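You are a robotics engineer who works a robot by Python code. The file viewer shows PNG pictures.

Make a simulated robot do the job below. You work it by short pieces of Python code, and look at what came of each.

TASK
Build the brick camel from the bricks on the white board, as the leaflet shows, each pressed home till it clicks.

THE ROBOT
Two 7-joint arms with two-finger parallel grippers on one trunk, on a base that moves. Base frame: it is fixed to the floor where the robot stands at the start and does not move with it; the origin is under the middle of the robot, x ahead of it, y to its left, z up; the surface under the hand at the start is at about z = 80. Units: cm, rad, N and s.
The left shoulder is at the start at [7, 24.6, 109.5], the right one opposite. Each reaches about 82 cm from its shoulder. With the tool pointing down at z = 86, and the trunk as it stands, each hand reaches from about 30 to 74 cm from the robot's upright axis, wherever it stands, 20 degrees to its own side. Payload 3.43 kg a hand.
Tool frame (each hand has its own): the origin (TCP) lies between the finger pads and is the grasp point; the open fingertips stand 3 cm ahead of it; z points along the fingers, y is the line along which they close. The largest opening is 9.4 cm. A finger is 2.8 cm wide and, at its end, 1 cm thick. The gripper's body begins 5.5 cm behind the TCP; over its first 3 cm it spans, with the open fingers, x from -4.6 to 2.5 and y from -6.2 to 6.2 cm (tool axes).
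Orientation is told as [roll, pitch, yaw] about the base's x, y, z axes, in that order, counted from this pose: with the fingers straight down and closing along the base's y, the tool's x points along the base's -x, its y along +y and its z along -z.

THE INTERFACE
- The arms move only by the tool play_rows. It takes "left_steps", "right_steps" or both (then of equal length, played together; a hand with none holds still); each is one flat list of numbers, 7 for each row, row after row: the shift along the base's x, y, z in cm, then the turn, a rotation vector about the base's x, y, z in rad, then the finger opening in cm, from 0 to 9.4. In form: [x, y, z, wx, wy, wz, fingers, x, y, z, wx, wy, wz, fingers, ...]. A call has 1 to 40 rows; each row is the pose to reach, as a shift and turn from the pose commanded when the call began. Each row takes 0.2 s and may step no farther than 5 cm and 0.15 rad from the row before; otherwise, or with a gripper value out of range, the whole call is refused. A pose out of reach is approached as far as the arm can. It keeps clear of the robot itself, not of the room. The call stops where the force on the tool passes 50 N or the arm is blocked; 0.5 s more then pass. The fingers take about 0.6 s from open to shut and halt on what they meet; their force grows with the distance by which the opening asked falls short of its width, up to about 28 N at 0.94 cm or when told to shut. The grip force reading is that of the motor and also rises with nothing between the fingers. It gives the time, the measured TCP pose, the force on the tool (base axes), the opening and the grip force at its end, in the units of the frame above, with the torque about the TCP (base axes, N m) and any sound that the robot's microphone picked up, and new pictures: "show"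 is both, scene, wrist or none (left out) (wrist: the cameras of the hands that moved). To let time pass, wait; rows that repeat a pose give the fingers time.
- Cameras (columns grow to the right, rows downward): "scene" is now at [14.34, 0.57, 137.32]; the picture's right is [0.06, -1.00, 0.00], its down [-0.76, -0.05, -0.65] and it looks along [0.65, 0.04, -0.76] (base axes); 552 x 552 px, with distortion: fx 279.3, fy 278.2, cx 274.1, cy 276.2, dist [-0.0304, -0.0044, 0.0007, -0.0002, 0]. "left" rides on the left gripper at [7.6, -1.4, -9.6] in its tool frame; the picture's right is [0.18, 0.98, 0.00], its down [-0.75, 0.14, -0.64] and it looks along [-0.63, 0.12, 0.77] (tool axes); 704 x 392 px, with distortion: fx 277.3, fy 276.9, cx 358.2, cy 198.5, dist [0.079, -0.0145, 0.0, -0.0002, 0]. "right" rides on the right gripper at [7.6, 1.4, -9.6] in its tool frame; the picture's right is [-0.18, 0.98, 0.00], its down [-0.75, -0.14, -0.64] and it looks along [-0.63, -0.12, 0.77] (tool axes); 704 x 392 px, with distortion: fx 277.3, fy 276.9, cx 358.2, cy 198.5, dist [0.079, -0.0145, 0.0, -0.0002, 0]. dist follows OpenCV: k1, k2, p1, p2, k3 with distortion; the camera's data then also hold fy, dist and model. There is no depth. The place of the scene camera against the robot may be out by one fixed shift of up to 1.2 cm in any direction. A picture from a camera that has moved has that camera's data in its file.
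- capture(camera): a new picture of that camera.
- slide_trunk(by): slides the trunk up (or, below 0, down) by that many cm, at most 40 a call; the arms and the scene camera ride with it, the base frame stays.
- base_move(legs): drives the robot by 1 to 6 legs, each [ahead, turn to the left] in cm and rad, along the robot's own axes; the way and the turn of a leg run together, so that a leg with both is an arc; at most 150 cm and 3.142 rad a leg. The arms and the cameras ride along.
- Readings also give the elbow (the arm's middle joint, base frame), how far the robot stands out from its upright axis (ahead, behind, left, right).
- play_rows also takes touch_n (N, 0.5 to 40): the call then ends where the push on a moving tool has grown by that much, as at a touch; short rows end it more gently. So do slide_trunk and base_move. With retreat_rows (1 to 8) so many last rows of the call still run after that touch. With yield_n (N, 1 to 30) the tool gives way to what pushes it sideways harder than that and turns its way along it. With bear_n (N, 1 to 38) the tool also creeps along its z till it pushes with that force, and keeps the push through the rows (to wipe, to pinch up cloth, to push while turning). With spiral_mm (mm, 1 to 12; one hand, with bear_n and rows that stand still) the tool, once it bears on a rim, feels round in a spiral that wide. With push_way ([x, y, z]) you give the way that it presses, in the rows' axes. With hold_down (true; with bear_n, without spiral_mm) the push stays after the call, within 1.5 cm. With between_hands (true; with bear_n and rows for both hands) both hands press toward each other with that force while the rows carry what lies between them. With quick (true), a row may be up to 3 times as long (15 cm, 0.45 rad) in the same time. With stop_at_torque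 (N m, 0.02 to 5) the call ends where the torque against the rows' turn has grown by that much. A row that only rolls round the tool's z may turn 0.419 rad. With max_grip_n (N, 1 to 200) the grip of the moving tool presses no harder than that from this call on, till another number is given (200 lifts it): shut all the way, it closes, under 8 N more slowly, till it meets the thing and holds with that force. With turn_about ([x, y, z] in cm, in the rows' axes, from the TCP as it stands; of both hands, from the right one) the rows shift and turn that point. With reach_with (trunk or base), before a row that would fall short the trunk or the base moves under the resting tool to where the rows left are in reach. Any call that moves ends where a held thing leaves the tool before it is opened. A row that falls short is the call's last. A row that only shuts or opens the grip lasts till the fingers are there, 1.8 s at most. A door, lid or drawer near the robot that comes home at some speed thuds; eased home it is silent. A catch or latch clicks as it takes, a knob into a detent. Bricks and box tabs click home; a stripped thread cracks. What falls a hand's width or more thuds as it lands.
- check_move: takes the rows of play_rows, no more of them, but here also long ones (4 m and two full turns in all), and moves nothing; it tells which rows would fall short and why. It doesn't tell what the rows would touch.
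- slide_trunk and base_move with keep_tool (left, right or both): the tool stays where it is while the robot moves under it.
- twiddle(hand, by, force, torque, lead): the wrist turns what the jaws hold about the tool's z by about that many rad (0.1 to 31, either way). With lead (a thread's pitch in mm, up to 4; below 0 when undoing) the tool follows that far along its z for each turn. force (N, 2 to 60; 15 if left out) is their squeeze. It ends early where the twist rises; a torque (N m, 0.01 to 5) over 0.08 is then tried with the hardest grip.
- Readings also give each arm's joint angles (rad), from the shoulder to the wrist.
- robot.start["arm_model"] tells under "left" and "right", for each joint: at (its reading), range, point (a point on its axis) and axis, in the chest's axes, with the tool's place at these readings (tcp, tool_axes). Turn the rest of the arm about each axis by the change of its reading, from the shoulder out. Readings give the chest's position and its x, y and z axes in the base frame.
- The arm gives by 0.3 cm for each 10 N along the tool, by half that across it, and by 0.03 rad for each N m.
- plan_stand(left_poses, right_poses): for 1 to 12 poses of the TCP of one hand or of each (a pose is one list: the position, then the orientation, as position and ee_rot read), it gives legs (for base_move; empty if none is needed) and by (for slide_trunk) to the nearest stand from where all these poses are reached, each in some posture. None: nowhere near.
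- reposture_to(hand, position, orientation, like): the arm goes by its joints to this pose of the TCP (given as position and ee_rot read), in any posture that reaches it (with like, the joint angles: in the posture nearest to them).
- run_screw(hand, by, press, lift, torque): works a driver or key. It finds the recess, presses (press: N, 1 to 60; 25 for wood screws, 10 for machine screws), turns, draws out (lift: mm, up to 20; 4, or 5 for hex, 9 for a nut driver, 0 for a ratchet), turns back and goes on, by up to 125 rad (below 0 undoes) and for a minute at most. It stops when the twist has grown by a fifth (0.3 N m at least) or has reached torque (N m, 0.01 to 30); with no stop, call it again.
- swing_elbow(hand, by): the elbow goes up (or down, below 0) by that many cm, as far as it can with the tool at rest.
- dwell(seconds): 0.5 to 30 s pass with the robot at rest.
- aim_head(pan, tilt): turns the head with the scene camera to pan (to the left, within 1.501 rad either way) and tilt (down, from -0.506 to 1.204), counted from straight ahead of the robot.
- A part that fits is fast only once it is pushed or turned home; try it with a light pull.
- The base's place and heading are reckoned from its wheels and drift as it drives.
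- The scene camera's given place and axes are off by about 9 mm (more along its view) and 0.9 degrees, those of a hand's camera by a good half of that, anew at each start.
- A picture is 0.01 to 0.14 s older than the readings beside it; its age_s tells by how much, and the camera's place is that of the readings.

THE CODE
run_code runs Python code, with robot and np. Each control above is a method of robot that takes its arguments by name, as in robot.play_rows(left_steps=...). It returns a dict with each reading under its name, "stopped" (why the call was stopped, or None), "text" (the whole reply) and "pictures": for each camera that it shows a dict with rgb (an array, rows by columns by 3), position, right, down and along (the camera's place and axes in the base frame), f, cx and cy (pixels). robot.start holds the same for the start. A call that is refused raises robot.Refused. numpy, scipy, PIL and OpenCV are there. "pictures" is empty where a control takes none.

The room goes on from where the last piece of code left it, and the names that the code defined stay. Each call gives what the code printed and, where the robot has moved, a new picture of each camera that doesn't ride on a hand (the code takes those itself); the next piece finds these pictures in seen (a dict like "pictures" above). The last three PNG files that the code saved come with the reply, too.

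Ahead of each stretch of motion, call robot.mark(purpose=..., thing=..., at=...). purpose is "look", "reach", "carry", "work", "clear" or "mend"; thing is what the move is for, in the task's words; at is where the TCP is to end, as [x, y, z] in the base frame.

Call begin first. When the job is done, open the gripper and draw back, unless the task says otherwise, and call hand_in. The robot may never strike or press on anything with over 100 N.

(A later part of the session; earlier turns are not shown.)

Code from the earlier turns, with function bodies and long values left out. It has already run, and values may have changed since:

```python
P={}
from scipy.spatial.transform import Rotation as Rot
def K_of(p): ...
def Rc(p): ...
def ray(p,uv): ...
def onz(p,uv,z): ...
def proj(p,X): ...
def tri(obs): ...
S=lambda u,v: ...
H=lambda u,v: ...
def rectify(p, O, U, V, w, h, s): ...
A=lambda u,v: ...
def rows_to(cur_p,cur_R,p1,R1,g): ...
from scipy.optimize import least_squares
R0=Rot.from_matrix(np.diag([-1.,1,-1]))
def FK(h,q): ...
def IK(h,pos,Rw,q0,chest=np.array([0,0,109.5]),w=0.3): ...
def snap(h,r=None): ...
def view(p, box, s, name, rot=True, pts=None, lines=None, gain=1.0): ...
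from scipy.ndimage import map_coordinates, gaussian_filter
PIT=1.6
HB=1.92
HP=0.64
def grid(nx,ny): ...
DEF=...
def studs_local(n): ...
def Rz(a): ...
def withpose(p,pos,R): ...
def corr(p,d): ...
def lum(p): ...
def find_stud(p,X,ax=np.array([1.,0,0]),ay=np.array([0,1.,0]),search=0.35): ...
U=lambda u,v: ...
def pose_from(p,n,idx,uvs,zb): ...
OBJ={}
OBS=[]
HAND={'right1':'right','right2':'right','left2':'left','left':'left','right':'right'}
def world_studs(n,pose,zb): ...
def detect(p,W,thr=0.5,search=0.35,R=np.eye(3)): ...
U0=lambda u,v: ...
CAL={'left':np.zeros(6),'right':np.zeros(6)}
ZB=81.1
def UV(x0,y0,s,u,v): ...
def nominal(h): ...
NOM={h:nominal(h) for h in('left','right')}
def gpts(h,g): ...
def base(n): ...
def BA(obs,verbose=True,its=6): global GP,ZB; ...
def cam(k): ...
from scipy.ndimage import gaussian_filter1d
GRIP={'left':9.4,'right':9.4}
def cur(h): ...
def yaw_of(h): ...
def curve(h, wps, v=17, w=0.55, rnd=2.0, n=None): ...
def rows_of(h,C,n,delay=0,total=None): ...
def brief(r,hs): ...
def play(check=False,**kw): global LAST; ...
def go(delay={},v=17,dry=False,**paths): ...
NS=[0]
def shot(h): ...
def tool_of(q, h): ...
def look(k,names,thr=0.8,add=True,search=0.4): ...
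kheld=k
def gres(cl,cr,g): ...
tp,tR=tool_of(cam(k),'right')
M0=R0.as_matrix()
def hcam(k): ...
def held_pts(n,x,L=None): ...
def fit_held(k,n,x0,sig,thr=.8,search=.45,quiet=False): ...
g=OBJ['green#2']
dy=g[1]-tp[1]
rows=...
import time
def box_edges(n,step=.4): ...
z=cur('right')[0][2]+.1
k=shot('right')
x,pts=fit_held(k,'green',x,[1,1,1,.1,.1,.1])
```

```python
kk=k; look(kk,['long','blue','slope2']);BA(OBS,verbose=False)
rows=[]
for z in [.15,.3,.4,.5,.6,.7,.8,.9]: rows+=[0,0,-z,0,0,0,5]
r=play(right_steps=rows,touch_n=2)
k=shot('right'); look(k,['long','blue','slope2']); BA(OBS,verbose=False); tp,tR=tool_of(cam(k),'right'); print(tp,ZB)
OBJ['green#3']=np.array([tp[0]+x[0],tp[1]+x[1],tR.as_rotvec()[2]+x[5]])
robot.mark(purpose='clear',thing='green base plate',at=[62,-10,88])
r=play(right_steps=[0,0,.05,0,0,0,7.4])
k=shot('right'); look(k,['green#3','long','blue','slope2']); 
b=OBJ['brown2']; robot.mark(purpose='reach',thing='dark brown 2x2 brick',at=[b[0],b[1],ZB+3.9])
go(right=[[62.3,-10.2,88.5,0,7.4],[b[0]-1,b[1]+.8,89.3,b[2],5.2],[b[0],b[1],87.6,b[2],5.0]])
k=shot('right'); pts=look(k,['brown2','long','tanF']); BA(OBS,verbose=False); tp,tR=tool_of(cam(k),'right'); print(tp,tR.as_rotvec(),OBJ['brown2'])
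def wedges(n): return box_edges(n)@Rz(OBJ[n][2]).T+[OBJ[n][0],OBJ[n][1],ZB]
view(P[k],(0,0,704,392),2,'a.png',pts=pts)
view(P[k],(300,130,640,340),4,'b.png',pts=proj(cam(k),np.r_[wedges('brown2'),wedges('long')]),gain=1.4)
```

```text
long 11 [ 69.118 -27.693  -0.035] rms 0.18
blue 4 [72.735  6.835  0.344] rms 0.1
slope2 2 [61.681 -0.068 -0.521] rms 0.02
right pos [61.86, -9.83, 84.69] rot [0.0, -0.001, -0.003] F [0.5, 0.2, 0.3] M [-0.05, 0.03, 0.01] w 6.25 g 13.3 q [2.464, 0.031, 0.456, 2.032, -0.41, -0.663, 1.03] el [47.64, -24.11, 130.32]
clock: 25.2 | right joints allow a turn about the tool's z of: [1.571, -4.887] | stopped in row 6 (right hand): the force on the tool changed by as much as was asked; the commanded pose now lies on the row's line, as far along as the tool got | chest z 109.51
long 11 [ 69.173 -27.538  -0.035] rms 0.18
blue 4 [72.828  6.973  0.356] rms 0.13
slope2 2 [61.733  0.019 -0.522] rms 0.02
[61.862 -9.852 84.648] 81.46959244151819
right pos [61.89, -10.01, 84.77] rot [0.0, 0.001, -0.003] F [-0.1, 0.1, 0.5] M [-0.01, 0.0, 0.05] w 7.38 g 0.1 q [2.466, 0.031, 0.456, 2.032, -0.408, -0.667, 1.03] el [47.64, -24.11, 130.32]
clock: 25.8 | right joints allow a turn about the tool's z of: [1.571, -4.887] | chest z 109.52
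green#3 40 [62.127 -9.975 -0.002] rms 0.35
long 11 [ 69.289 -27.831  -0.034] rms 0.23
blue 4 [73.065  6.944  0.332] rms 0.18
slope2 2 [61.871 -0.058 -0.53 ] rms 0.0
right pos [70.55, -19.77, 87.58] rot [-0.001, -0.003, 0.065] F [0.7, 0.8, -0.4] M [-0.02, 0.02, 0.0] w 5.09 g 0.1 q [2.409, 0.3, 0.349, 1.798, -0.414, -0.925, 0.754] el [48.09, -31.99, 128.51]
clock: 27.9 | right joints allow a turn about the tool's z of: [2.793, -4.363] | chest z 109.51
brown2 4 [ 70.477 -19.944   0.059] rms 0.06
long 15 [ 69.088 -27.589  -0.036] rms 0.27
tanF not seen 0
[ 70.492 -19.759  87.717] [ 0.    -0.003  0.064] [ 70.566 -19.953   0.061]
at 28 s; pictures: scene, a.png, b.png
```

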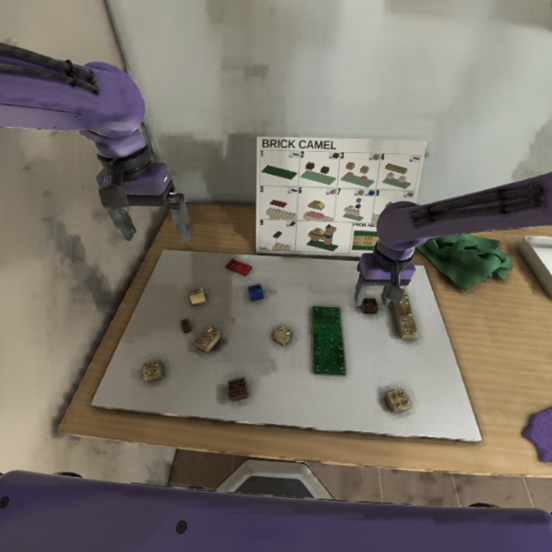

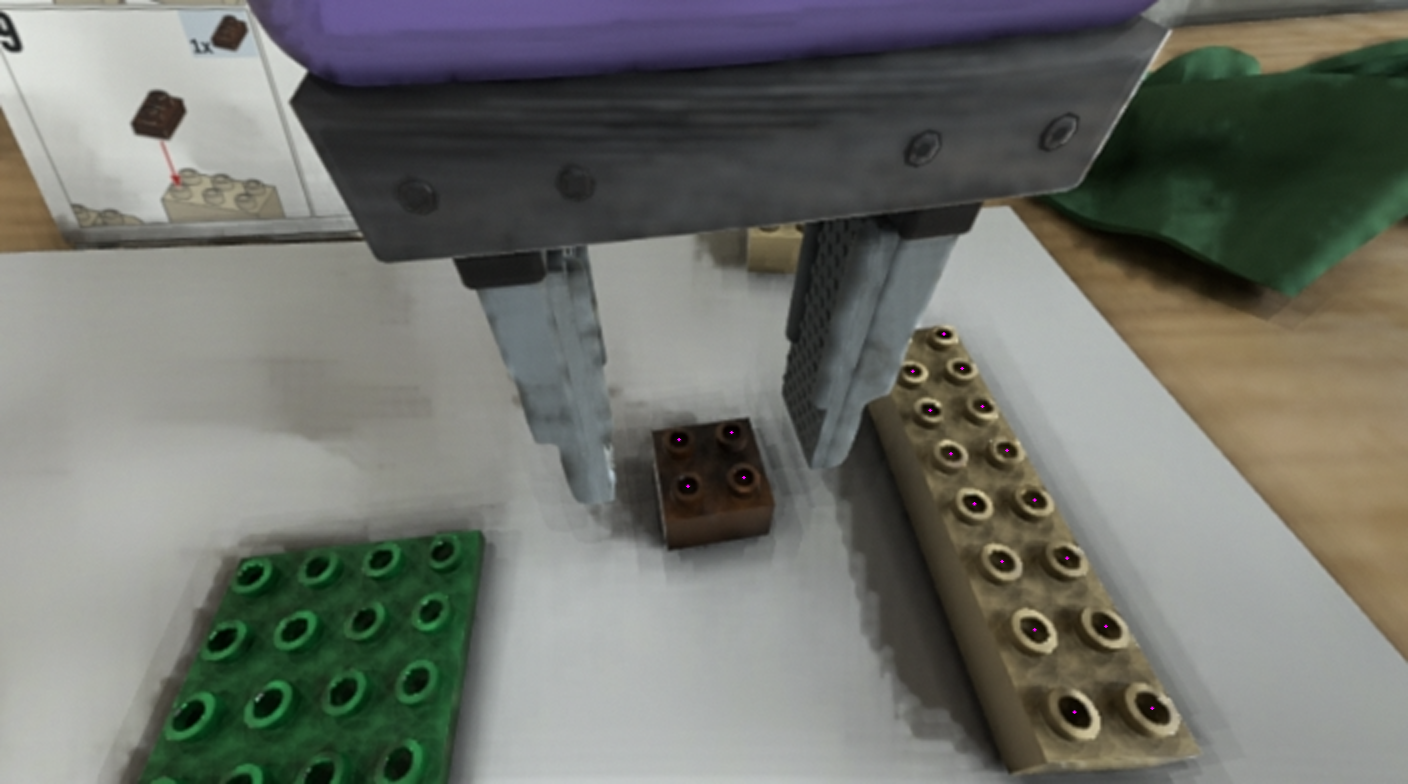

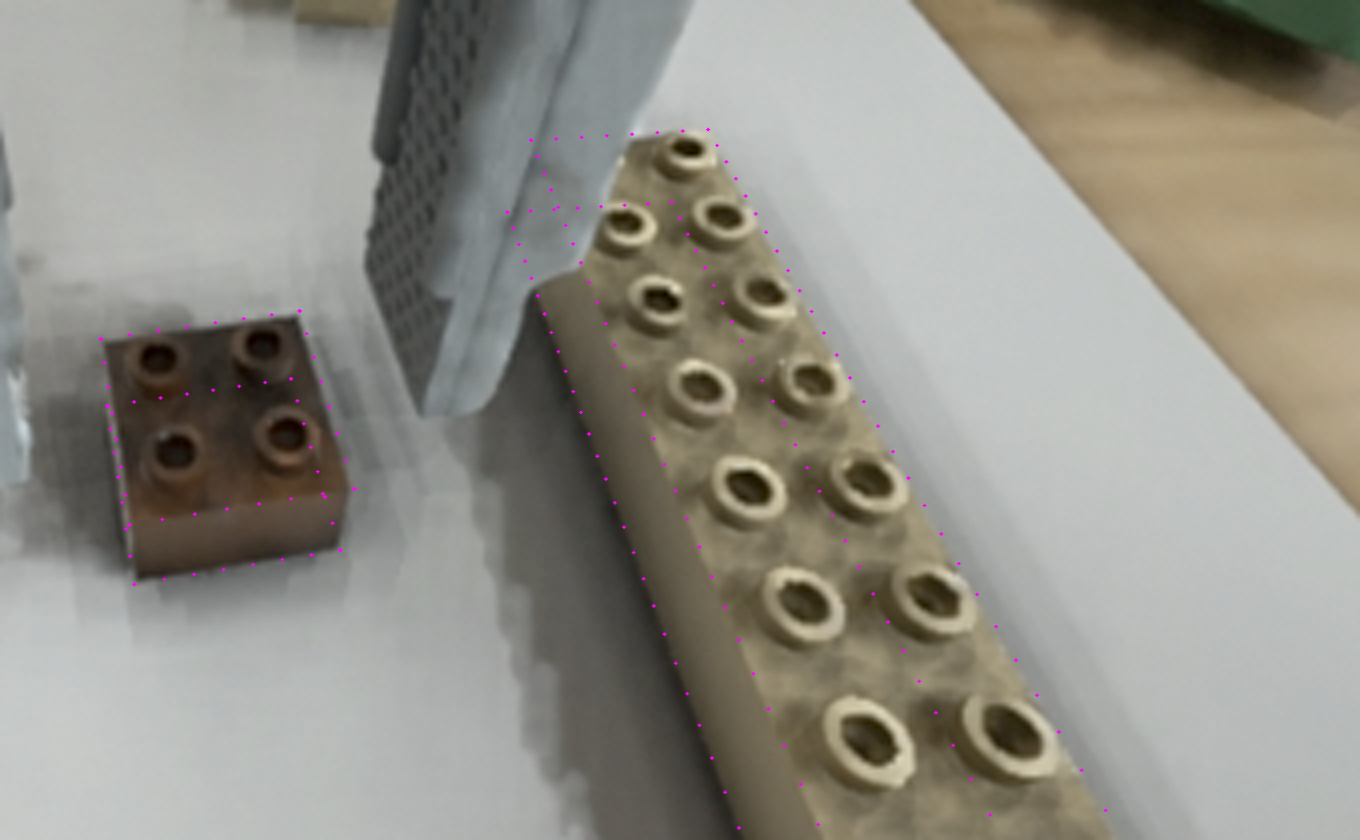

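```python
look(k,['green#3'],search=.3)
MODEL=[]  # placed parts: (name, x, y, zbottom, yaw) in the green plate's frame
MODEL.append(('green',0,0,0,0))
L1=HP;L2=L1+HB;L3=L2+HB;L4=L3+HB
TARGET=dict(brown2=(4.8,0,L1,0),brown1=(-3.2,0,L1,0),tanF=(4.8,0,L2,0),tanR=(-3.2,0,L2,0),long=(1.6,0,L3,0),red=(3.2,0,L4,0),
  slope2=(4.8,0,L4+HP,np.pi),slope1=(1.6,0,L4+HP,0),blue=(-3.2,0,L4,0),tanL=(-3.2,0,L4+HB,0),head=(-4.0,0,L4+2*HB,0),ear=(-2.4,0,L4+3*HB,0))
MP=OBJ['green#3'].copy()
def seg_hits(o,X,c,half,R=np.eye(3)):
    a=(o-c)@R; d=(X-c)@R-a
    with np.errstate(divide='ignore',invalid='ignore'):
        t1=(-half-a)/d;t2=(half-a)/d
    lo=np.minimum(t1,t2).max(1);hi=np.maximum(t1,t2).min(1)
    return (lo<hi)&(hi>0)&(lo<1)
def model_studs():
    S_=np.concatenate([studs_local(n)@Rz(a).T+[x,y,z] for n,x,y,z,a in MODEL]); return S_
def Rx6(x): return Rot.from_rotvec([x[3],x[4],0])*Rot.from_euler('z',x[5])
def visible(k,xm,held=None):
    q=hcam(k); o=np.array(q['position']); Rm=Rx6(xm).as_matrix(); W=model_studs()@Rm.T+xm[:3]; ok=np.ones(len(W),bool)
    boxes=[(Rm@[x,y,z+DEF[n][2]/2]+xm[:3],np.array([DEF[n][0]*.8,DEF[n][1]*.8,DEF[n][2]/2]),Rm@Rz(a)) for n,x,y,z,a in MODEL]
    w=P[k]['_r'][HAND[k]+'_gripper_width']/2
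    for s in(1,-1):
        boxes+=[(np.array([0,s*(w+.55),1]),np.array([1.4,.55,4.05]),np.eye(3)),(np.array([0,s*(w+1.1),2.4]),np.array([1.5,.9,3.2]),np.eye(3))]
    boxes.append((np.array([1,0,8.4]),np.array([3.4,6.2,3]),np.eye(3)))
    if held is not None:
        n,xh=held; d=DEF[n]; boxes.append((Rx6(xh).apply([0,0,d[2]/2+.1])+xh[:3],np.array([d[0]*.8,d[1]*.8,d[2]/2+.1]),Rx6(xh).as_matrix()))
    for dx,dy in((0,0),(.38,0),(-.38,0),(0,.38),(0,-.38)):
        for c,hf,R in boxes: ok&=~seg_hits(o,W+[dx,dy,0],c,hf,R)
    return ok
def fit_model(k,held=None,search=.45,quiet=False,shift=None):
    global MP
    h=HAND[k]; tp,tR=tool_of(corr(P[k],CAL[h]),h); q=hcam(k)
    Rrel=tR.inv()*Rot.from_euler('z',MP[2]); yw=Rrel.as_euler('xyz')[2]; tl=(Rrel*Rot.from_euler('z',-yw)).as_rotvec()
    x0=np.r_[tR.inv().apply([MP[0],MP[1],ZB]-tp),tl[:2],yw]; x=x0.copy(); SL=model_studs()
    if shift is not None: x[:3]+=shift
    sig=np.array([1,1,.15,.004,.004,.1])
    for it in range(3):
        vis=np.where(visible(k,x,held))[0]; W=SL@Rx6(x).as_matrix().T+x[:3]
        D=detect(q,W[vis],thr=.8,search=search if it==0 else .12); idx=vis[[d[0] for d in D]]; uv=np.array([d[1] for d in D])
        if len(D)<4: raise RuntimeError('model not seen')
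        s=least_squares(lambda x:np.r_[(proj(q,SL[idx]@Rx6(x).as_matrix().T+x[:3])-uv).ravel()/.2,(x-x0)/sig],x,loss='soft_l1',f_scale=2); x=s.x
    wp=tp+tR.apply(x[:3]); MP=np.array([wp[0],wp[1],(tR*Rx6(x)).as_euler('xyz')[2]])
    if not quiet: print('model',len(D),'of',len(vis),x,'rms',(np.sqrt(np.mean(s.fun[:-6]**2))*.2).round(2),'world',wp,MP[2].round(3))
    P[k]['_mres']=(idx,s.fun[:-6].reshape(-1,2)*.2)
    return x,list(uv),tR
HELD={}
SIGH=[.5,.04,.08,.005,.012,.005]
def gap(k,n,xm,xh,tR,up=0):
    # hand motion (base axes) that brings the held part to `up` over its seat
    t=TARGET[n]; Rt=Rx6(xm)*Rot.from_euler('z',t[3]); pt=xm[:3]+Rx6(xm).apply([t[0],t[1],t[2]+up])
    dR=Rt*Rx6(xh).inv(); yw=dR.as_euler('xyz')[2]
    sym=np.pi if not n.startswith('slope') else 2*np.pi
    dR=Rt*Rot.from_euler('z',-np.round(yw/sym)*sym)*Rx6(xh).inv()
    dp=pt-dR.apply(xh[:3])
    return tR.apply(dp),tR.apply(dR.as_rotvec()),tR.apply(pt-xh[:3])
def measure(h,name='a.png',show=True,search=.45,sig=None):
    k=shot(h); n,x0=HELD[h]
    xh,p1=fit_held(k,n,x0,sig or SIGH,search=search)
    xm,p2,tR=fit_model(k,(n,xh),search=search)
    dp,rv,e=gap(k,n,xm,xh,tR); print('to seat: part',e,'hand',dp,'turn',rv)
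    if show: view(P[k],(190,110,520,392),4,name,pts=p1+p2,gain=1.3)
    return dict(k=k,xh=xh,xm=xm,tR=tR,dp=dp,rv=rv,e=e,n=n,h=h)
def rel(h,dp,rv,g,fr=(.25,.65,.92,1),fxy=None,**kw):
    rows=[]
    for i,f in enumerate(fr):
        fx=min(1,f*1.5) if fxy is None else fxy[i]
        rows+=[dp[0]*fx,dp[1]*fx,dp[2]*f,*(np.array(rv)*fx),g]
    return play(**{h+'_steps':[float(a) for a in rows]},**kw)
def grasp(h,n,k,zoff,yaw_off=0,force=200,dx=0):
    tp,tR=tool_of(cam(k),h); b=OBJ[n]
    Rt=Rot.from_euler('z',b[2]+yaw_off); dp=np.array([b[0],b[1],ZB+zoff])+Rt.apply([dx,0,0])-tp; rv=(Rt*tR.inv()).as_rotvec()
    rel(h,dp,rv,GRIP[h],fr=(.15,.5,.82,.97,1))
    k=shot(h); xa,_=fit_held(k,n,[-dx,0,-zoff,0,0,-yaw_off],[.5,.5,.1,.006,.006,.1])
    play(**{h+'_steps':[0,0,0,0,0,0,1.5]},max_grip_n=force)
    k=shot(h); xh,pts=fit_held(k,n,[xa[0],-.015,xa[2],-.002,xa[4],-yaw_off+.002],[.3,.1,.08,.006,.008,.01])
    HELD[h]=(n,xh); view(P[k],(230,130,480,300),5,'b.png',pts=pts,gain=1.3); return xh
def over(h,up):
    n,xh=HELD[h]; t=TARGET[n]; c=Rz(MP[2])@[t[0],t[1],0]+[MP[0],MP[1],ZB+t[2]+up]
    return [*(c-Rz(MP[2])@xh[:3]),MP[2],1.5]
grasp('right','brown2',k,3.8)
```

```text
green#3 13 [62.012 -9.868  0.001] rms 0.13
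right pos [70.61, -20.19, 85.07] rot [0.001, -0.004, 0.063] F [0.3, -0.1, -0.4] M [0.0, 0.0, 0.02] w 5.09 g 0.0 q [2.351, 0.286, 0.33, 1.787, -0.449, -0.855, 0.738] el [49.33, -31.95, 126.92]
clock: 29.2 | right joints allow a turn about the tool's z of: [2.967, -4.363] | chest z 109.51
held brown2 4 [ 0.033  0.149 -3.62  -0.    -0.001 -0.003] rms 0.16
right pos [70.62, -20.2, 85.04] rot [-0.001, -0.004, 0.063] F [0.4, 0.5, 1.4] M [0.0, 0.04, 0.01] w 3.14 g 27.8 q [2.349, 0.286, 0.328, 1.787, -0.449, -0.855, 0.737] el [49.33, -31.95, 126.92]
clock: 29.7 | right joints allow a turn about the tool's z of: [2.967, -4.363] | chest z 109.51
held brown2 4 [ 0.053 -0.002 -3.453  0.    -0.005  0.001] rms 0.12
at 30 s; pictures: scene, b.png
```

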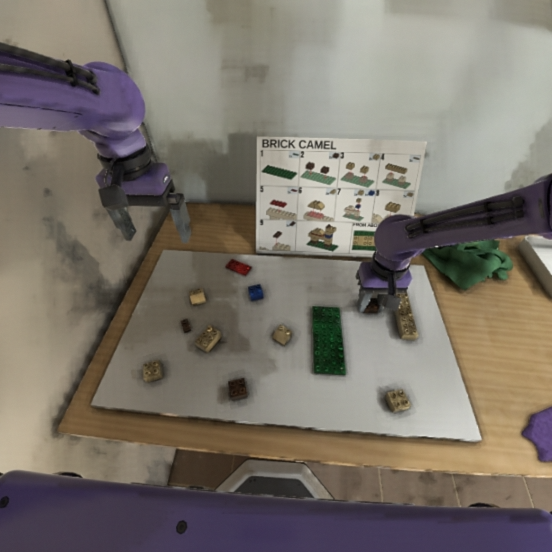

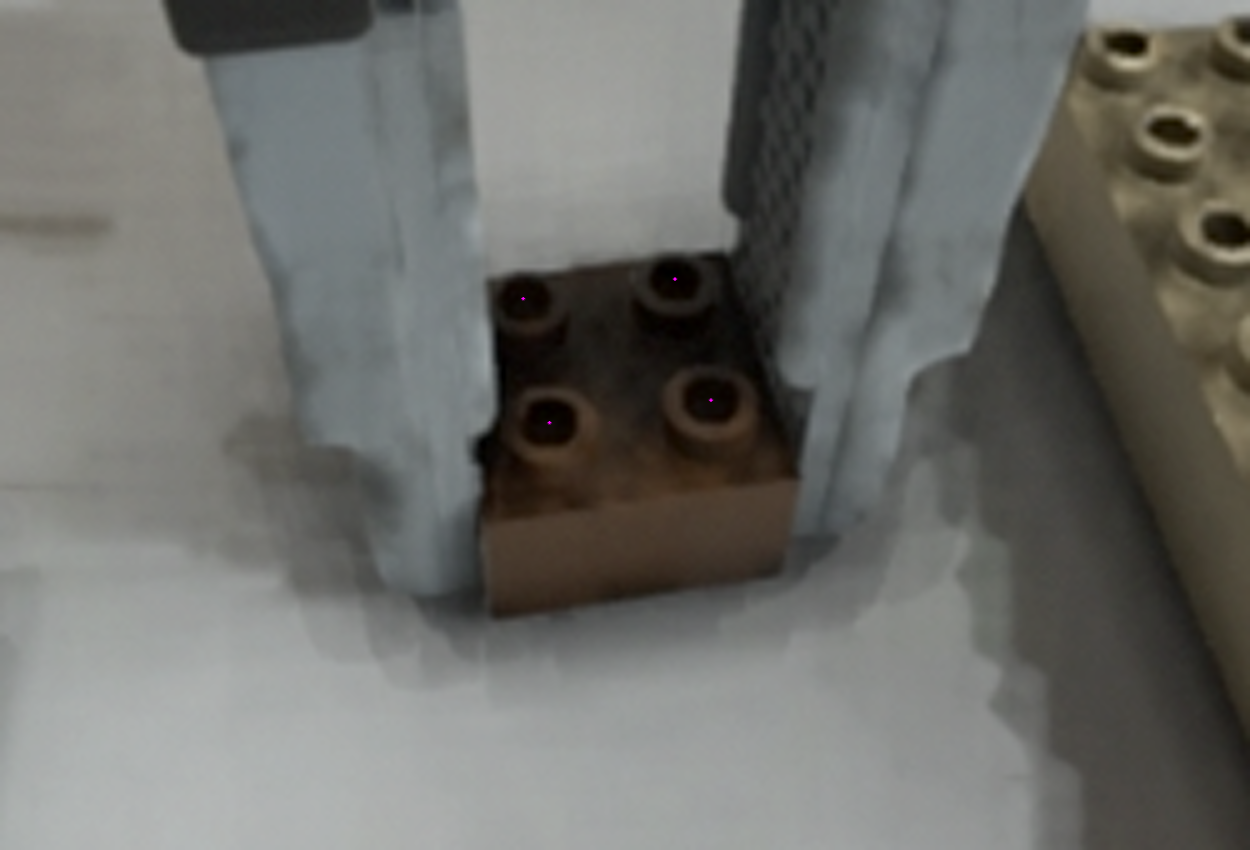

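```python
CLR=0.03
def edge_set(n):
    nx,ny,hh,_=DEF[n]; a=nx*PIT/2-CLR;b=ny*PIT/2-CLR
    return a,b,hh
def edge_offsets(q,A,B,N,m=12,rng=.25):
    # sub-pixel image edge near the 3-D segment A-B; returns 3-D points and the found pixel positions with image normals
    X=A+(B-A)*np.linspace(0,1,m)[:,None]; uv=proj(q,X); t=proj(q,X+(B-A)*1e-3)-uv; t/=np.linalg.norm(t,axis=1,keepdims=True); nn=np.c_[-t[:,1],t[:,0]]
    s=np.arange(-N,N+.01,.1); img=q['rgb'].astype(float); pts=uv[:,None,:]+s[None,:,None]*nn[:,None,:]
    pr=np.stack([map_coordinates(img[...,c],[pts[...,1],pts[...,0]],order=3,mode='nearest') for c in range(3)],-1)
    out=[]
    for part in np.array_split(np.arange(m),2):
        g=np.linalg.norm(np.gradient(gaussian_filter1d(pr[part].mean(0),2,axis=0),axis=0),axis=1)*10
        i=np.argmax(g); lo=max(i-12,0);hi=min(i+13,len(s)); w=np.maximum(g[lo:hi]-.5*g[i],0); out.append((float((w*s[lo:hi]).sum()/w.sum()),float(g[i])))
    return out,nn.mean(0)
def edge_report(k,n,x):
    q=hcam(k); a,b,hh=edge_set(n); T=lambda p:Rx6(x).apply(p)+x[:3]; sg=1 if np.cos(x[5])>0 else -1
    for nm,xx,z in(('near bottom',-a*sg,0),('near top',-a*sg,hh),('far top',a*sg,hh)):
        o,nn=edge_offsets(q,T([xx,-b*.7*sg,z]),T([xx,b*.7*sg,z]),3); print('  ',nm,np.array(o).round(2).tolist(),nn.round(1))
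ks=[f'r{NS[0]-2}',f'r{NS[0]-1}',f'r{NS[0]}']
for kx in ks[1:]: look(kx,['long','green#3']+(['brown2'] if kx==ks[1] else []),search=.3)
BA(OBS,verbose=False)
for kx in ks:
    tp,tR=tool_of(cam(kx),'right'); print(kx,tp,tR.as_rotvec(),tp[2]-ZB,'brick at',tR.inv().apply(np.r_[OBJ['brown2'][:2],ZB]-tp))
    for sg in (1,.001):
        x,pts=fit_held(kx,'brown2',np.r_[tR.inv().apply(np.r_[OBJ['brown2'][:2],ZB]-tp),-tR.as_rotvec()[:2],0],[.5,.5,sg,.003,.003,.05]); edge_report(kx,'brown2',x)
    print(np.array(pts).ravel())
```

```text
long 15 [ 69.097 -27.54   -0.036] rms 0.54
green#3 14 [61.931 -9.892  0.001] rms 0.27
brown2 4 [ 70.47  -19.902   0.062] rms 0.15
long 16 [ 69.097 -27.53   -0.035] rms 0.45
green#3 14 [61.929 -9.877  0.001] rms 0.24
r14 [ 70.493 -19.758  87.696] [-0.001 -0.002  0.064] 6.2468366154544555 brick at [ 0.044 -0.197 -6.247]
held brown2 4 [ 0.024 -0.193 -6.219  0.001  0.003 -0.005] rms 0.05
   near bottom [[0.09, 46.78], [0.09, 43.81]] [0.2 1. ]
   near top [[0.07, 14.77], [-0.08, 15.73]] [0.2 1. ]
   far top [[-0.64, 90.34], [-0.53, 46.91]] [0.1 1. ]
held brown2 4 [ 0.042 -0.197 -6.247  0.001  0.003 -0.005] rms 0.06
   near bottom [[0.01, 46.79], [0.0, 43.73]] [0.2 1. ]
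   near top [[0.02, 14.77], [-0.13, 15.75]] [0.2 1. ]
   far top [[-0.6, 90.38], [-0.49, 46.87]] [0.1 1. ]
[331.52  152.715 359.501 148.378 337.685 175.291 363.924 171.686]
r15 [ 70.532 -20.103  85.082] [-0.001 -0.004  0.063] 3.632861457871627 brick at [ 0.029  0.148 -3.633]
held brown2 4 [-0.027  0.162 -3.555  0.001  0.003 -0.003] rms 0.15
   near bottom [[0.15, 46.9], [0.15, 46.15]] [0.2 1. ]
   near top [[-0.11, 16.01], [-0.01, 12.46]] [0.1 1. ]
   far top [[-0.96, 73.97], [-0.85, 48.38]] [0.1 1. ]
held brown2 4 [ 0.033  0.15  -3.633  0.001  0.003 -0.003] rms 0.17
   near bottom [[-0.17, 47.01], [-0.17, 46.35]] [0.2 1. ]
   near top [[-0.3, 16.21], [-0.2, 12.38]] [0.1 1. ]
   far top [[-0.84, 73.91], [-0.73, 48.47]] [0.1 1. ]
[334.43  178.795 366.87  174.529 341.538 203.225 371.278 198.919]
r16 [ 70.542 -20.124  85.044] [-0.001 -0.003  0.063] 3.5945506765582422 brick at [ 0.023  0.171 -3.594]
held brown2 4 [-0.039  0.018 -3.361  0.002  0.003  0.   ] rms 0.09
   near bottom [[-0.17, 29.78], [-0.01, 34.5]] [0.2 1. ]
   near top [[-0.44, 13.71], [-0.44, 16.28]] [0.1 1. ]
   far top [[-1.22, 65.32], [-1.31, 71.8]] [0.1 1. ]
held brown2 4 [ 0.145 -0.024 -3.594  0.001  0.001 -0.001] rms 0.3
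   near bottom [[-1.15, 29.57], [-1.01, 34.93]] [0.2 1. ]
   near top [[-0.93, 13.68], [-1.05, 16.1]] [0.1 1. ]
   far top [[-0.83, 65.69], [-0.95, 73.92]] [0.1 1. ]
[331.297 181.476 363.599 176.958 338.503 205.681 368.827 201.77 ]
at 30 s; pictures: none, as the robot has not moved
```

```python
HS=0.40; CLR=0.04
BA(OBS,verbose=False); print(ZB)
def part_edges(n,sg):
    a,b,hh=edge_set(n); b*=.72
    if n.startswith('slope'):
        # the high side is local +x
        if sg>0: return [(-a,0),(a,hh)],b
        return [(a,0),(a,hh)],b
    return [(-a*sg,0),(-a*sg,hh),(a*sg,hh)],b
def fit_held2(k,n,x0,sig,search=.45,edges=True,quiet=False):
    x,pts=fit_held(k,n,x0,sig,search=search,quiet=True)
    if x is None: raise RuntimeError('held part not seen')
    q=hcam(k); D=detect(q,held_pts(n,x),thr=.8,search=.12); idx=[d[0] for d in D]; uv=np.array([d[1] for d in D])
    E=[]; ed,b=part_edges(n,1 if np.cos(x[5])>0 else -1); T=lambda p,x:Rx6(x).apply(p)+x[:3]
    for xx,z in (ed if edges else []):
        o,nn=edge_offsets(q,T([xx,-b,z],x),T([xx,b,z],x),2.5)
        for (off,gm),yy in zip(o,(-b*6/11,b*6/11)):
            if gm>6 and abs(off)<2: E.append(([xx,yy,z],proj(q,T([xx,yy,z],x))[0]+off*nn,nn,.2*np.sqrt(1+(15/gm)**2)))
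    def f(x):
        e=[(proj(q,T(p,x))[0]-u)@nn/s for p,u,nn,s in E]
        return np.r_[(proj(q,held_pts(n,x)[idx])-uv).ravel()/.2,e,(x-x0)/np.array(sig)]
    s=least_squares(f,x,loss='soft_l1',f_scale=2); x=s.x; m=2*len(idx)
    sd=np.sqrt(np.diag(np.linalg.inv(s.jac.T@s.jac)))
    if not quiet: print('held',n,len(idx),x,'sd',sd[[0,2,4]],'rms',(np.sqrt(np.mean(s.fun[:m]**2))*.2).round(2),'edges',(s.fun[m:m+len(E)]*[e[3] for e in E]).round(1))
    return x,list(uv)+[e[1] for e in E]
for kx in ks:
    tp,tR=tool_of(cam(kx),'right'); x0=np.r_[tR.inv().apply(np.r_[OBJ['brown2'][:2],ZB]-tp),-tR.as_rotvec()[:2],0]; print(x0)
    xh,pts=fit_held2(kx,'brown2',x0,[.5,.5,.5,.004,.02,.01])
HELD['right']=('brown2',xh)
def measure(h,name='a.png',show=True,search=.45,sig=[.3,.04,.03,.004,.006,.004],edges=False):
    k=shot(h); n,x0=HELD[h]
    xh,p1=fit_held2(k,n,x0,sig,search=.3,edges=edges)
    xm,p2,tR=fit_model(k,(n,xh),search=search)
    dp,rv,e=gap(k,n,xm,xh,tR); print('to seat: part',e,'hand',dp,'turn',rv)
    if show: view(P[k],(190,110,520,392),4,name,pts=p1+p2,gain=1.3)
    return dict(k=k,xh=xh,xm=xm,tR=tR,dp=dp,rv=rv,e=e,n=n,h=h)
MP=OBJ['green#3'].copy()
t=over('right',1.2); c=cur('right')[0]
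robot.mark(purpose='carry',thing='dark brown 2x2 brick',at=over('right',0)[:3])
go(right=[[c[0],c[1],87.6,.06,1.5],[t[0]+.3,t[1]-1,87.8,t[3],1.5],t],v=14)
m=measure('right')
```

```text
81.40961002405064
[ 0.044 -0.197 -6.287  0.001  0.002  0.   ]
held brown2 4 [ 0.059 -0.2   -6.311  0.001  0.002 -0.004] sd [0.025 0.04  0.005] rms 0.07 edges [-0.  -0.  -0.1 -0.   0.1 -0. ]
[ 0.029  0.148 -3.673  0.001  0.004  0.   ]
held brown2 4 [ 0.031  0.151 -3.674  0.001  0.003 -0.003] sd [0.024 0.032 0.005] rms 0.18 edges [-0.1 -0.1  0.  -0.   0.2  0.1]
[ 0.023  0.171 -3.634  0.001  0.003  0.   ]
held brown2 4 [-0.008  0.008 -3.466  0.002  0.007 -0.   ] sd [0.026 0.034 0.005] rms 0.18 edges [-0.  -0.2  0.2  0.2  0.3  0.3]
right pos [66.71, -9.87, 86.67] rot [0.005, 0.005, 0.003] F [0.4, -0.9, -0.6] M [-0.03, -0.03, -0.02] w 3.14 g 27.8 q [2.416, 0.07, 0.464, 1.855, -0.33, -0.827, 0.965] el [48.66, -24.98, 129.31]
clock: 31.8 | right joints allow a turn about the tool's z of: [1.745, -4.712] | chest z 109.47
held brown2 4 [ 0.005  0.014 -3.456  0.002  0.003 -0.   ] sd [0.027 0.027 0.006] rms 0.14 edges []
model 15 of 28 [-4.623 -0.08  -5.328 -0.008 -0.003 -0.005] rms 0.13 world [62.027 -9.865 81.34 ] -0.001
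to seat: part [ 0.166 -0.104 -1.217] hand [ 0.144 -0.068 -1.217] turn [-0.01  -0.006 -0.005]
at 32 s; pictures: scene, a.png
```

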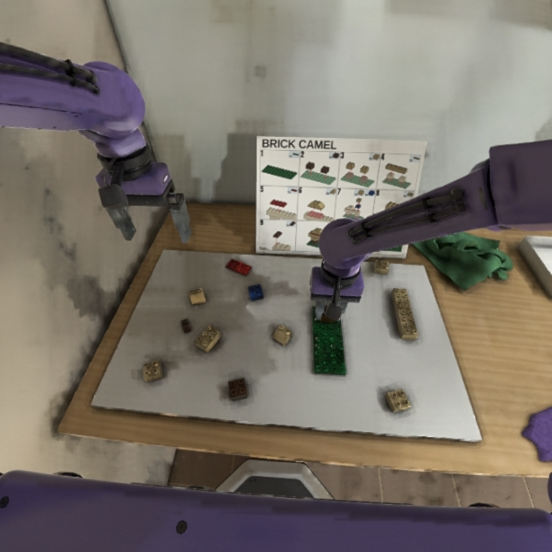

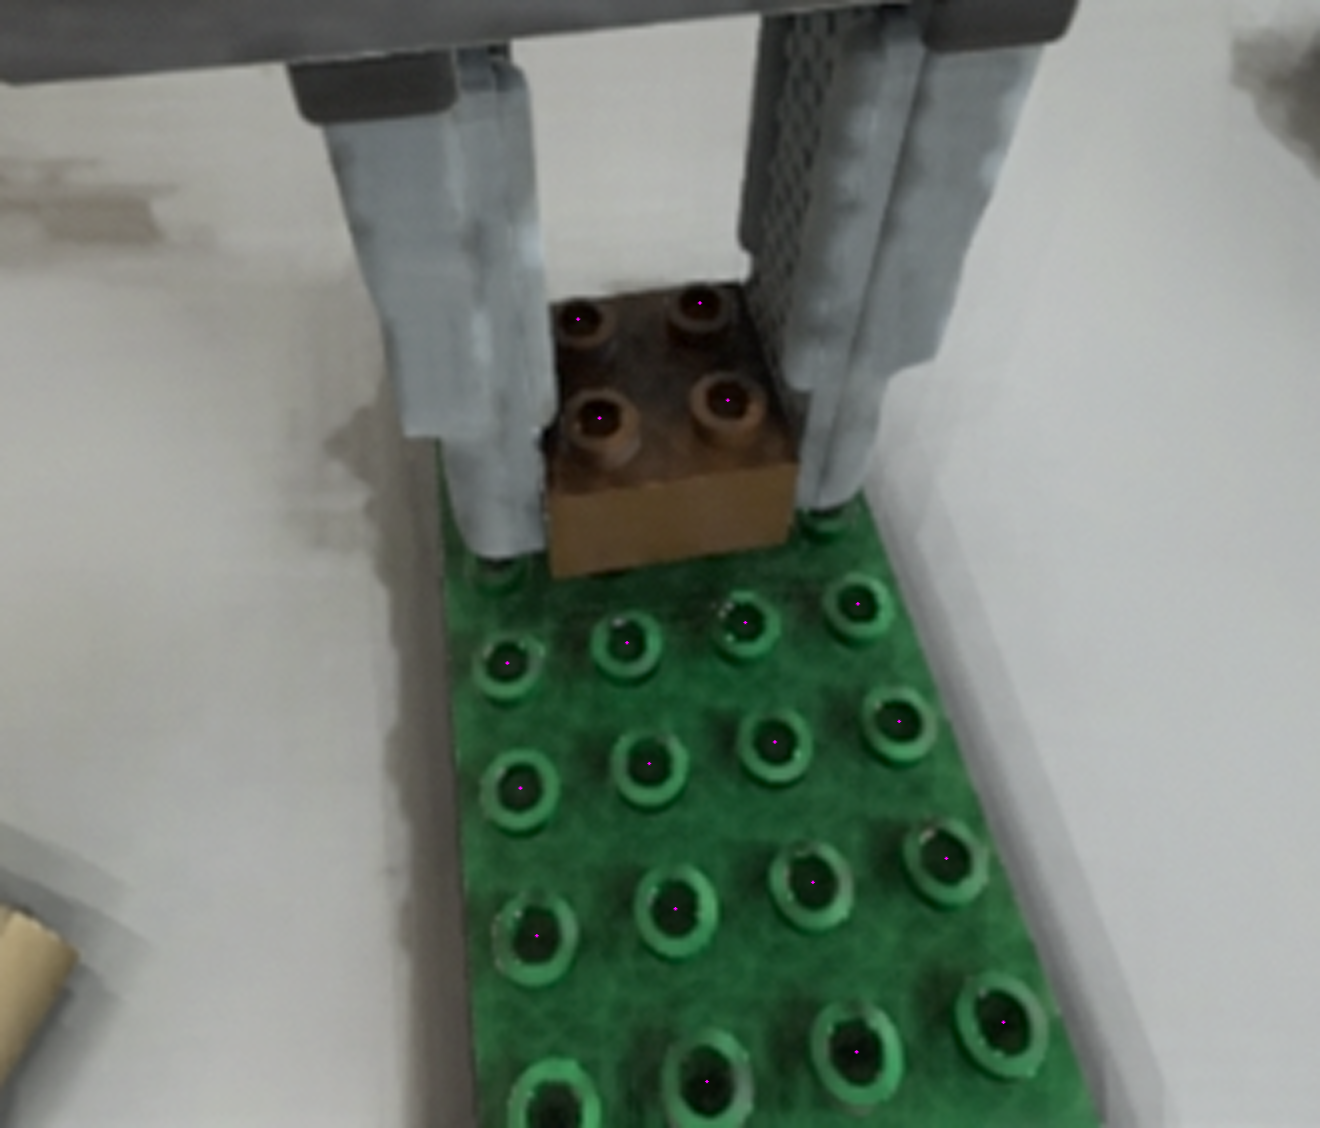

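```python
def lower(m,to,gain=1.0,rg=0.7):
    rv=m['rv']*rg; n,xh=HELD[m['h']]
    dp=m['e']-np.cross(rv,m['tR'].apply(m['xh'][:3])); dp[:2]*=gain; dp[2]+=to
    return rel(m['h'],dp,rv,1.5,fr=(.3,.7,1))
lower(m,0.55)
m=measure('right')
```

```text
right pos [66.9, -9.86, 86.06] rot [-0.003, 0.004, -0.006] F [-0.2, -0.4, -0.9] M [0.0, -0.01, 0.0] w 3.14 g 28.7 q [2.4, 0.054, 0.457, 1.841, -0.332, -0.82, 0.972] el [48.71, -24.74, 128.91]
clock: 32.7 | right joints allow a turn about the tool's z of: [1.571, -4.712] | chest z 109.47
held brown2 4 [ 0.006  0.016 -3.456  0.002  0.003 -0.001] sd [0.027 0.027 0.006] rms 0.14 edges []
model 15 of 28 [-4.843 -0.045 -4.742  0.003 -0.005  0.005] rms 0.11 world [61.976 -9.818 81.419] -0.001
to seat: part [-0.056 -0.043 -0.623] hand [-0.081 -0.044 -0.623] turn [ 0.001 -0.007  0.005]
at 33 s; pictures: scene, a.png
```

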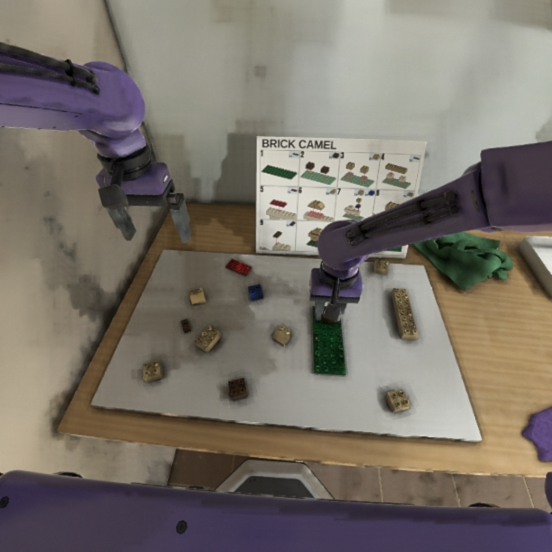

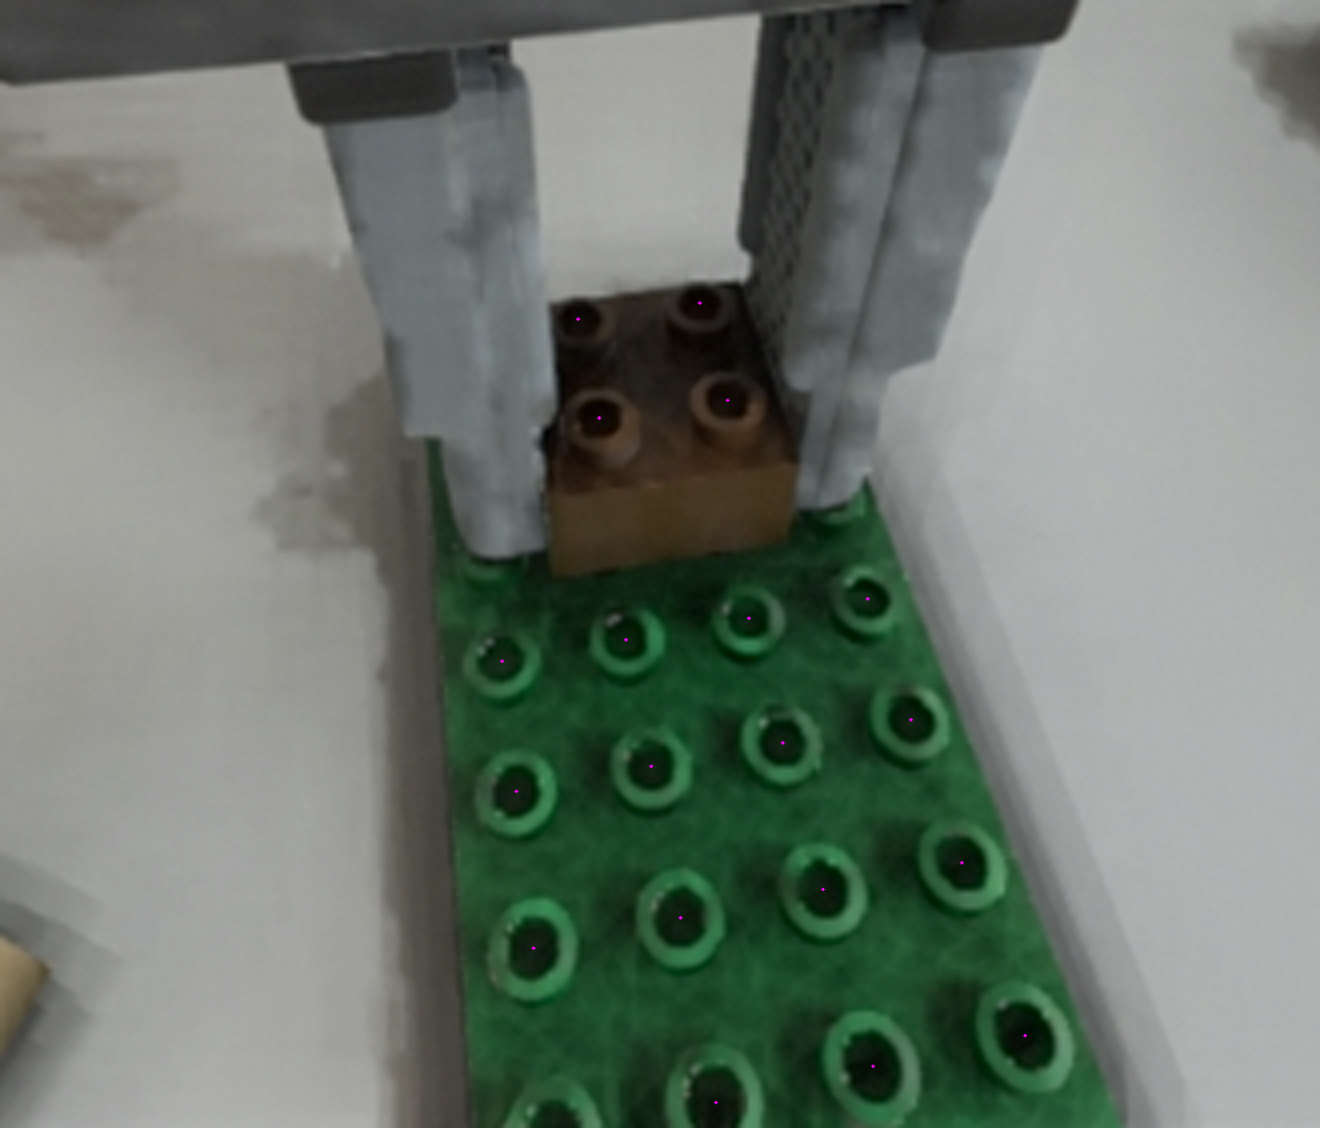

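```python
robot.mark(purpose='work',thing='dark brown 2x2 brick',at=over('right',0)[:3])
def push(m,extra,tn,gain=.6,step=.12):
    h=m['h']; e=m['e']; D=-e[2]+extra; n=int(np.ceil(D/step)); rows=[]
    for i in range(1,n+1):
        fx=min(1,i/1.5)*gain; rows+=[e[0]*fx,e[1]*fx,-D*i/n,0,0,0,1.5]
    rows+=rows[-7:]
    return play(**{h+'_steps':[float(a) for a in rows]},touch_n=tn)
r=push(m,.45,12)
m=measure('right',sig=[.3,.04,.2,.004,.02,.004],edges=True)
```

```text
right pos [67.06, -9.88, 85.98] rot [-0.003, 0.004, -0.006] F [-0.1, -0.4, 1.1] M [0.02, 0.0, -0.01] w 3.14 g 27.8 q [2.396, 0.052, 0.454, 1.84, -0.33, -0.817, 0.967] el [48.72, -24.81, 128.99]
clock: 34.7 | right joints allow a turn about the tool's z of: [1.571, -4.712] | stopped in row 8 (right hand): the force on the tool changed by as much as was asked; the commanded pose now lies on the row's line, as far along as the tool got | chest z 109.46
held brown2 4 [-0.025  0.015 -3.456  0.002  0.012 -0.   ] sd [0.035 0.04  0.005] rms 0.21 edges [-0.2  0.1  0.   0.1  0.2  0.2]
model 14 of 28 [-4.927  0.011 -4.592  0.003 -0.003  0.003] rms 0.12 world [61.992 -9.777 81.389] -0.003
to seat: part [-0.107  0.007 -0.479] hand [-0.16   0.002 -0.479] turn [ 0.001 -0.016  0.003]
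at 35 s; pictures: scene, a.png
```

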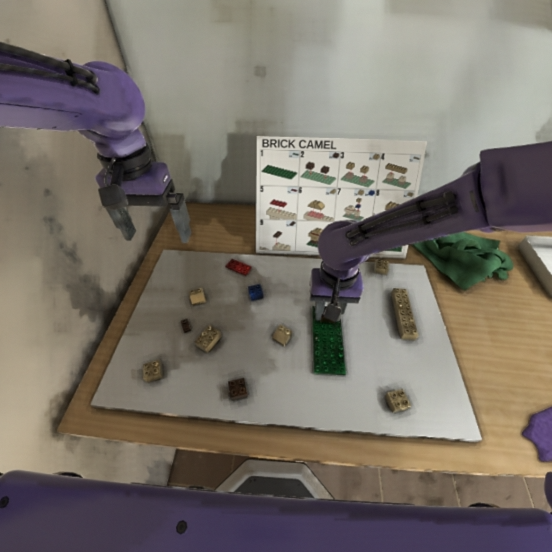

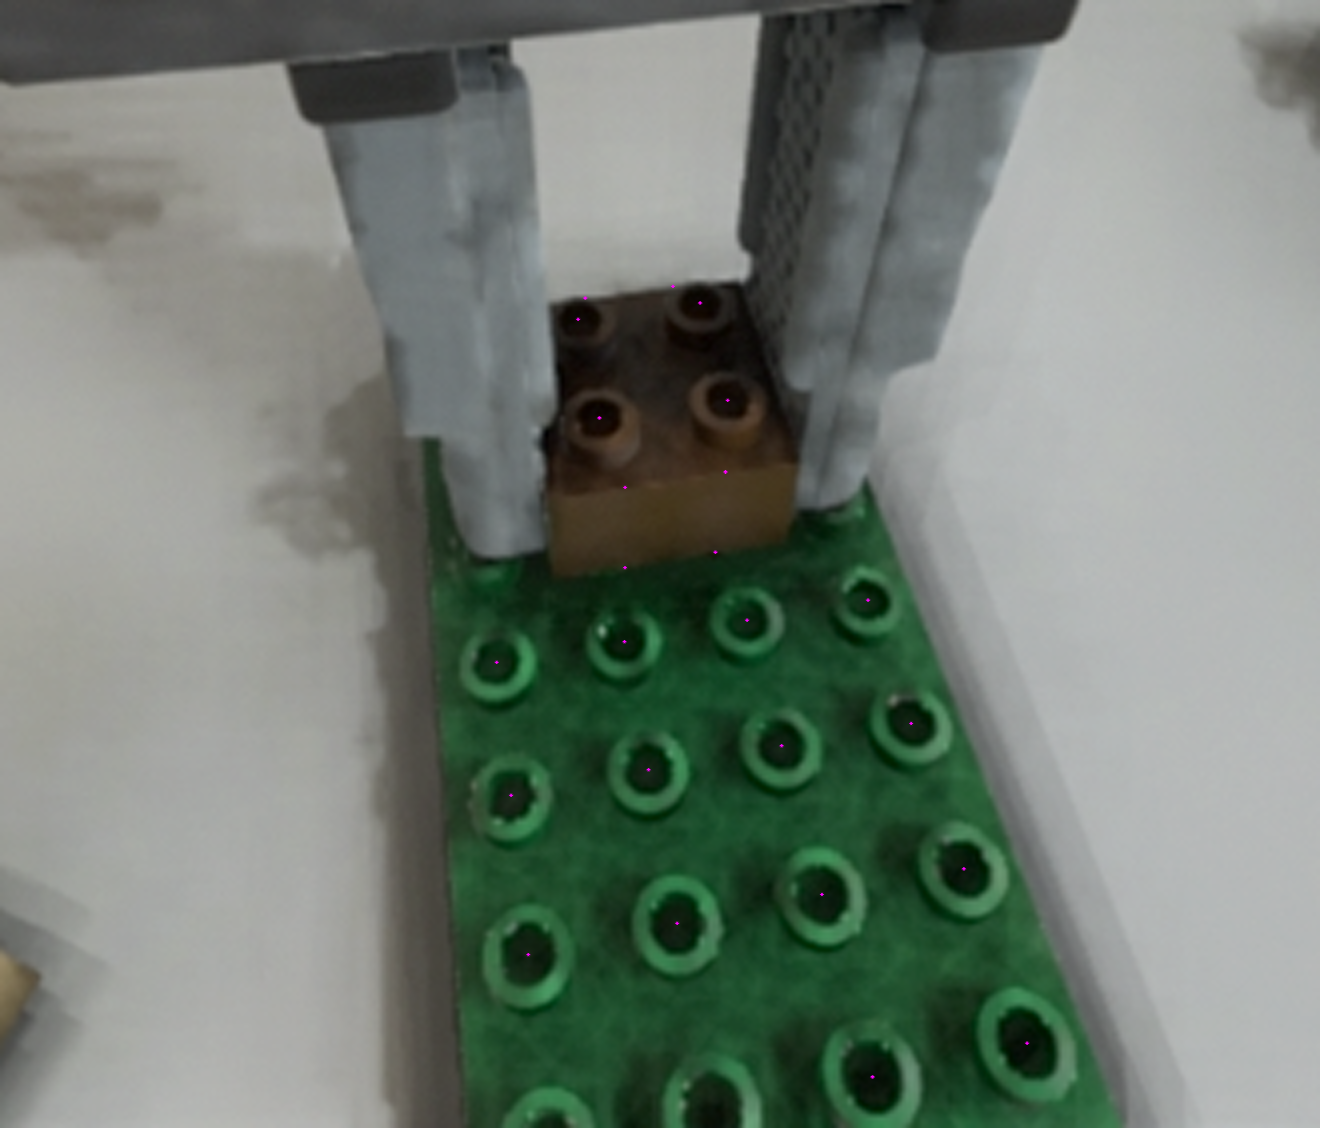

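```python
rel('right',[-.11,0,.0],[0,-.003,0],1.5,fr=(.6,1))
m=measure('right',sig=[.3,.04,.2,.004,.01,.004],edges=True)
```

```text
right pos [66.84, -10.02, 85.94] rot [-0.001, -0.006, -0.006] F [0.2, 0.0, 0.4] M [0.0, -0.02, -0.02] w 3.14 g 28.0 q [2.403, 0.049, 0.452, 1.852, -0.339, -0.799, 0.969] el [48.79, -24.67, 129.4]
clock: 35.3 | right joints allow a turn about the tool's z of: [1.571, -4.712] | chest z 109.47
held brown2 4 [-0.023  0.018 -3.454  0.002  0.01  -0.001] sd [0.03  0.037 0.005] rms 0.18 edges [ 0.1 -0.3  0.2  0.1  0.2  0.3]
model 15 of 28 [-4.798  0.012 -4.538  0.001  0.006  0.003] rms 0.1 world [61.958 -9.94  81.307] -0.002
to seat: part [ 0.031  0.009 -0.473] hand [ 0.016  0.013 -0.473] turn [-0.001 -0.004  0.004]
at 35 s; pictures: scene, a.png
```

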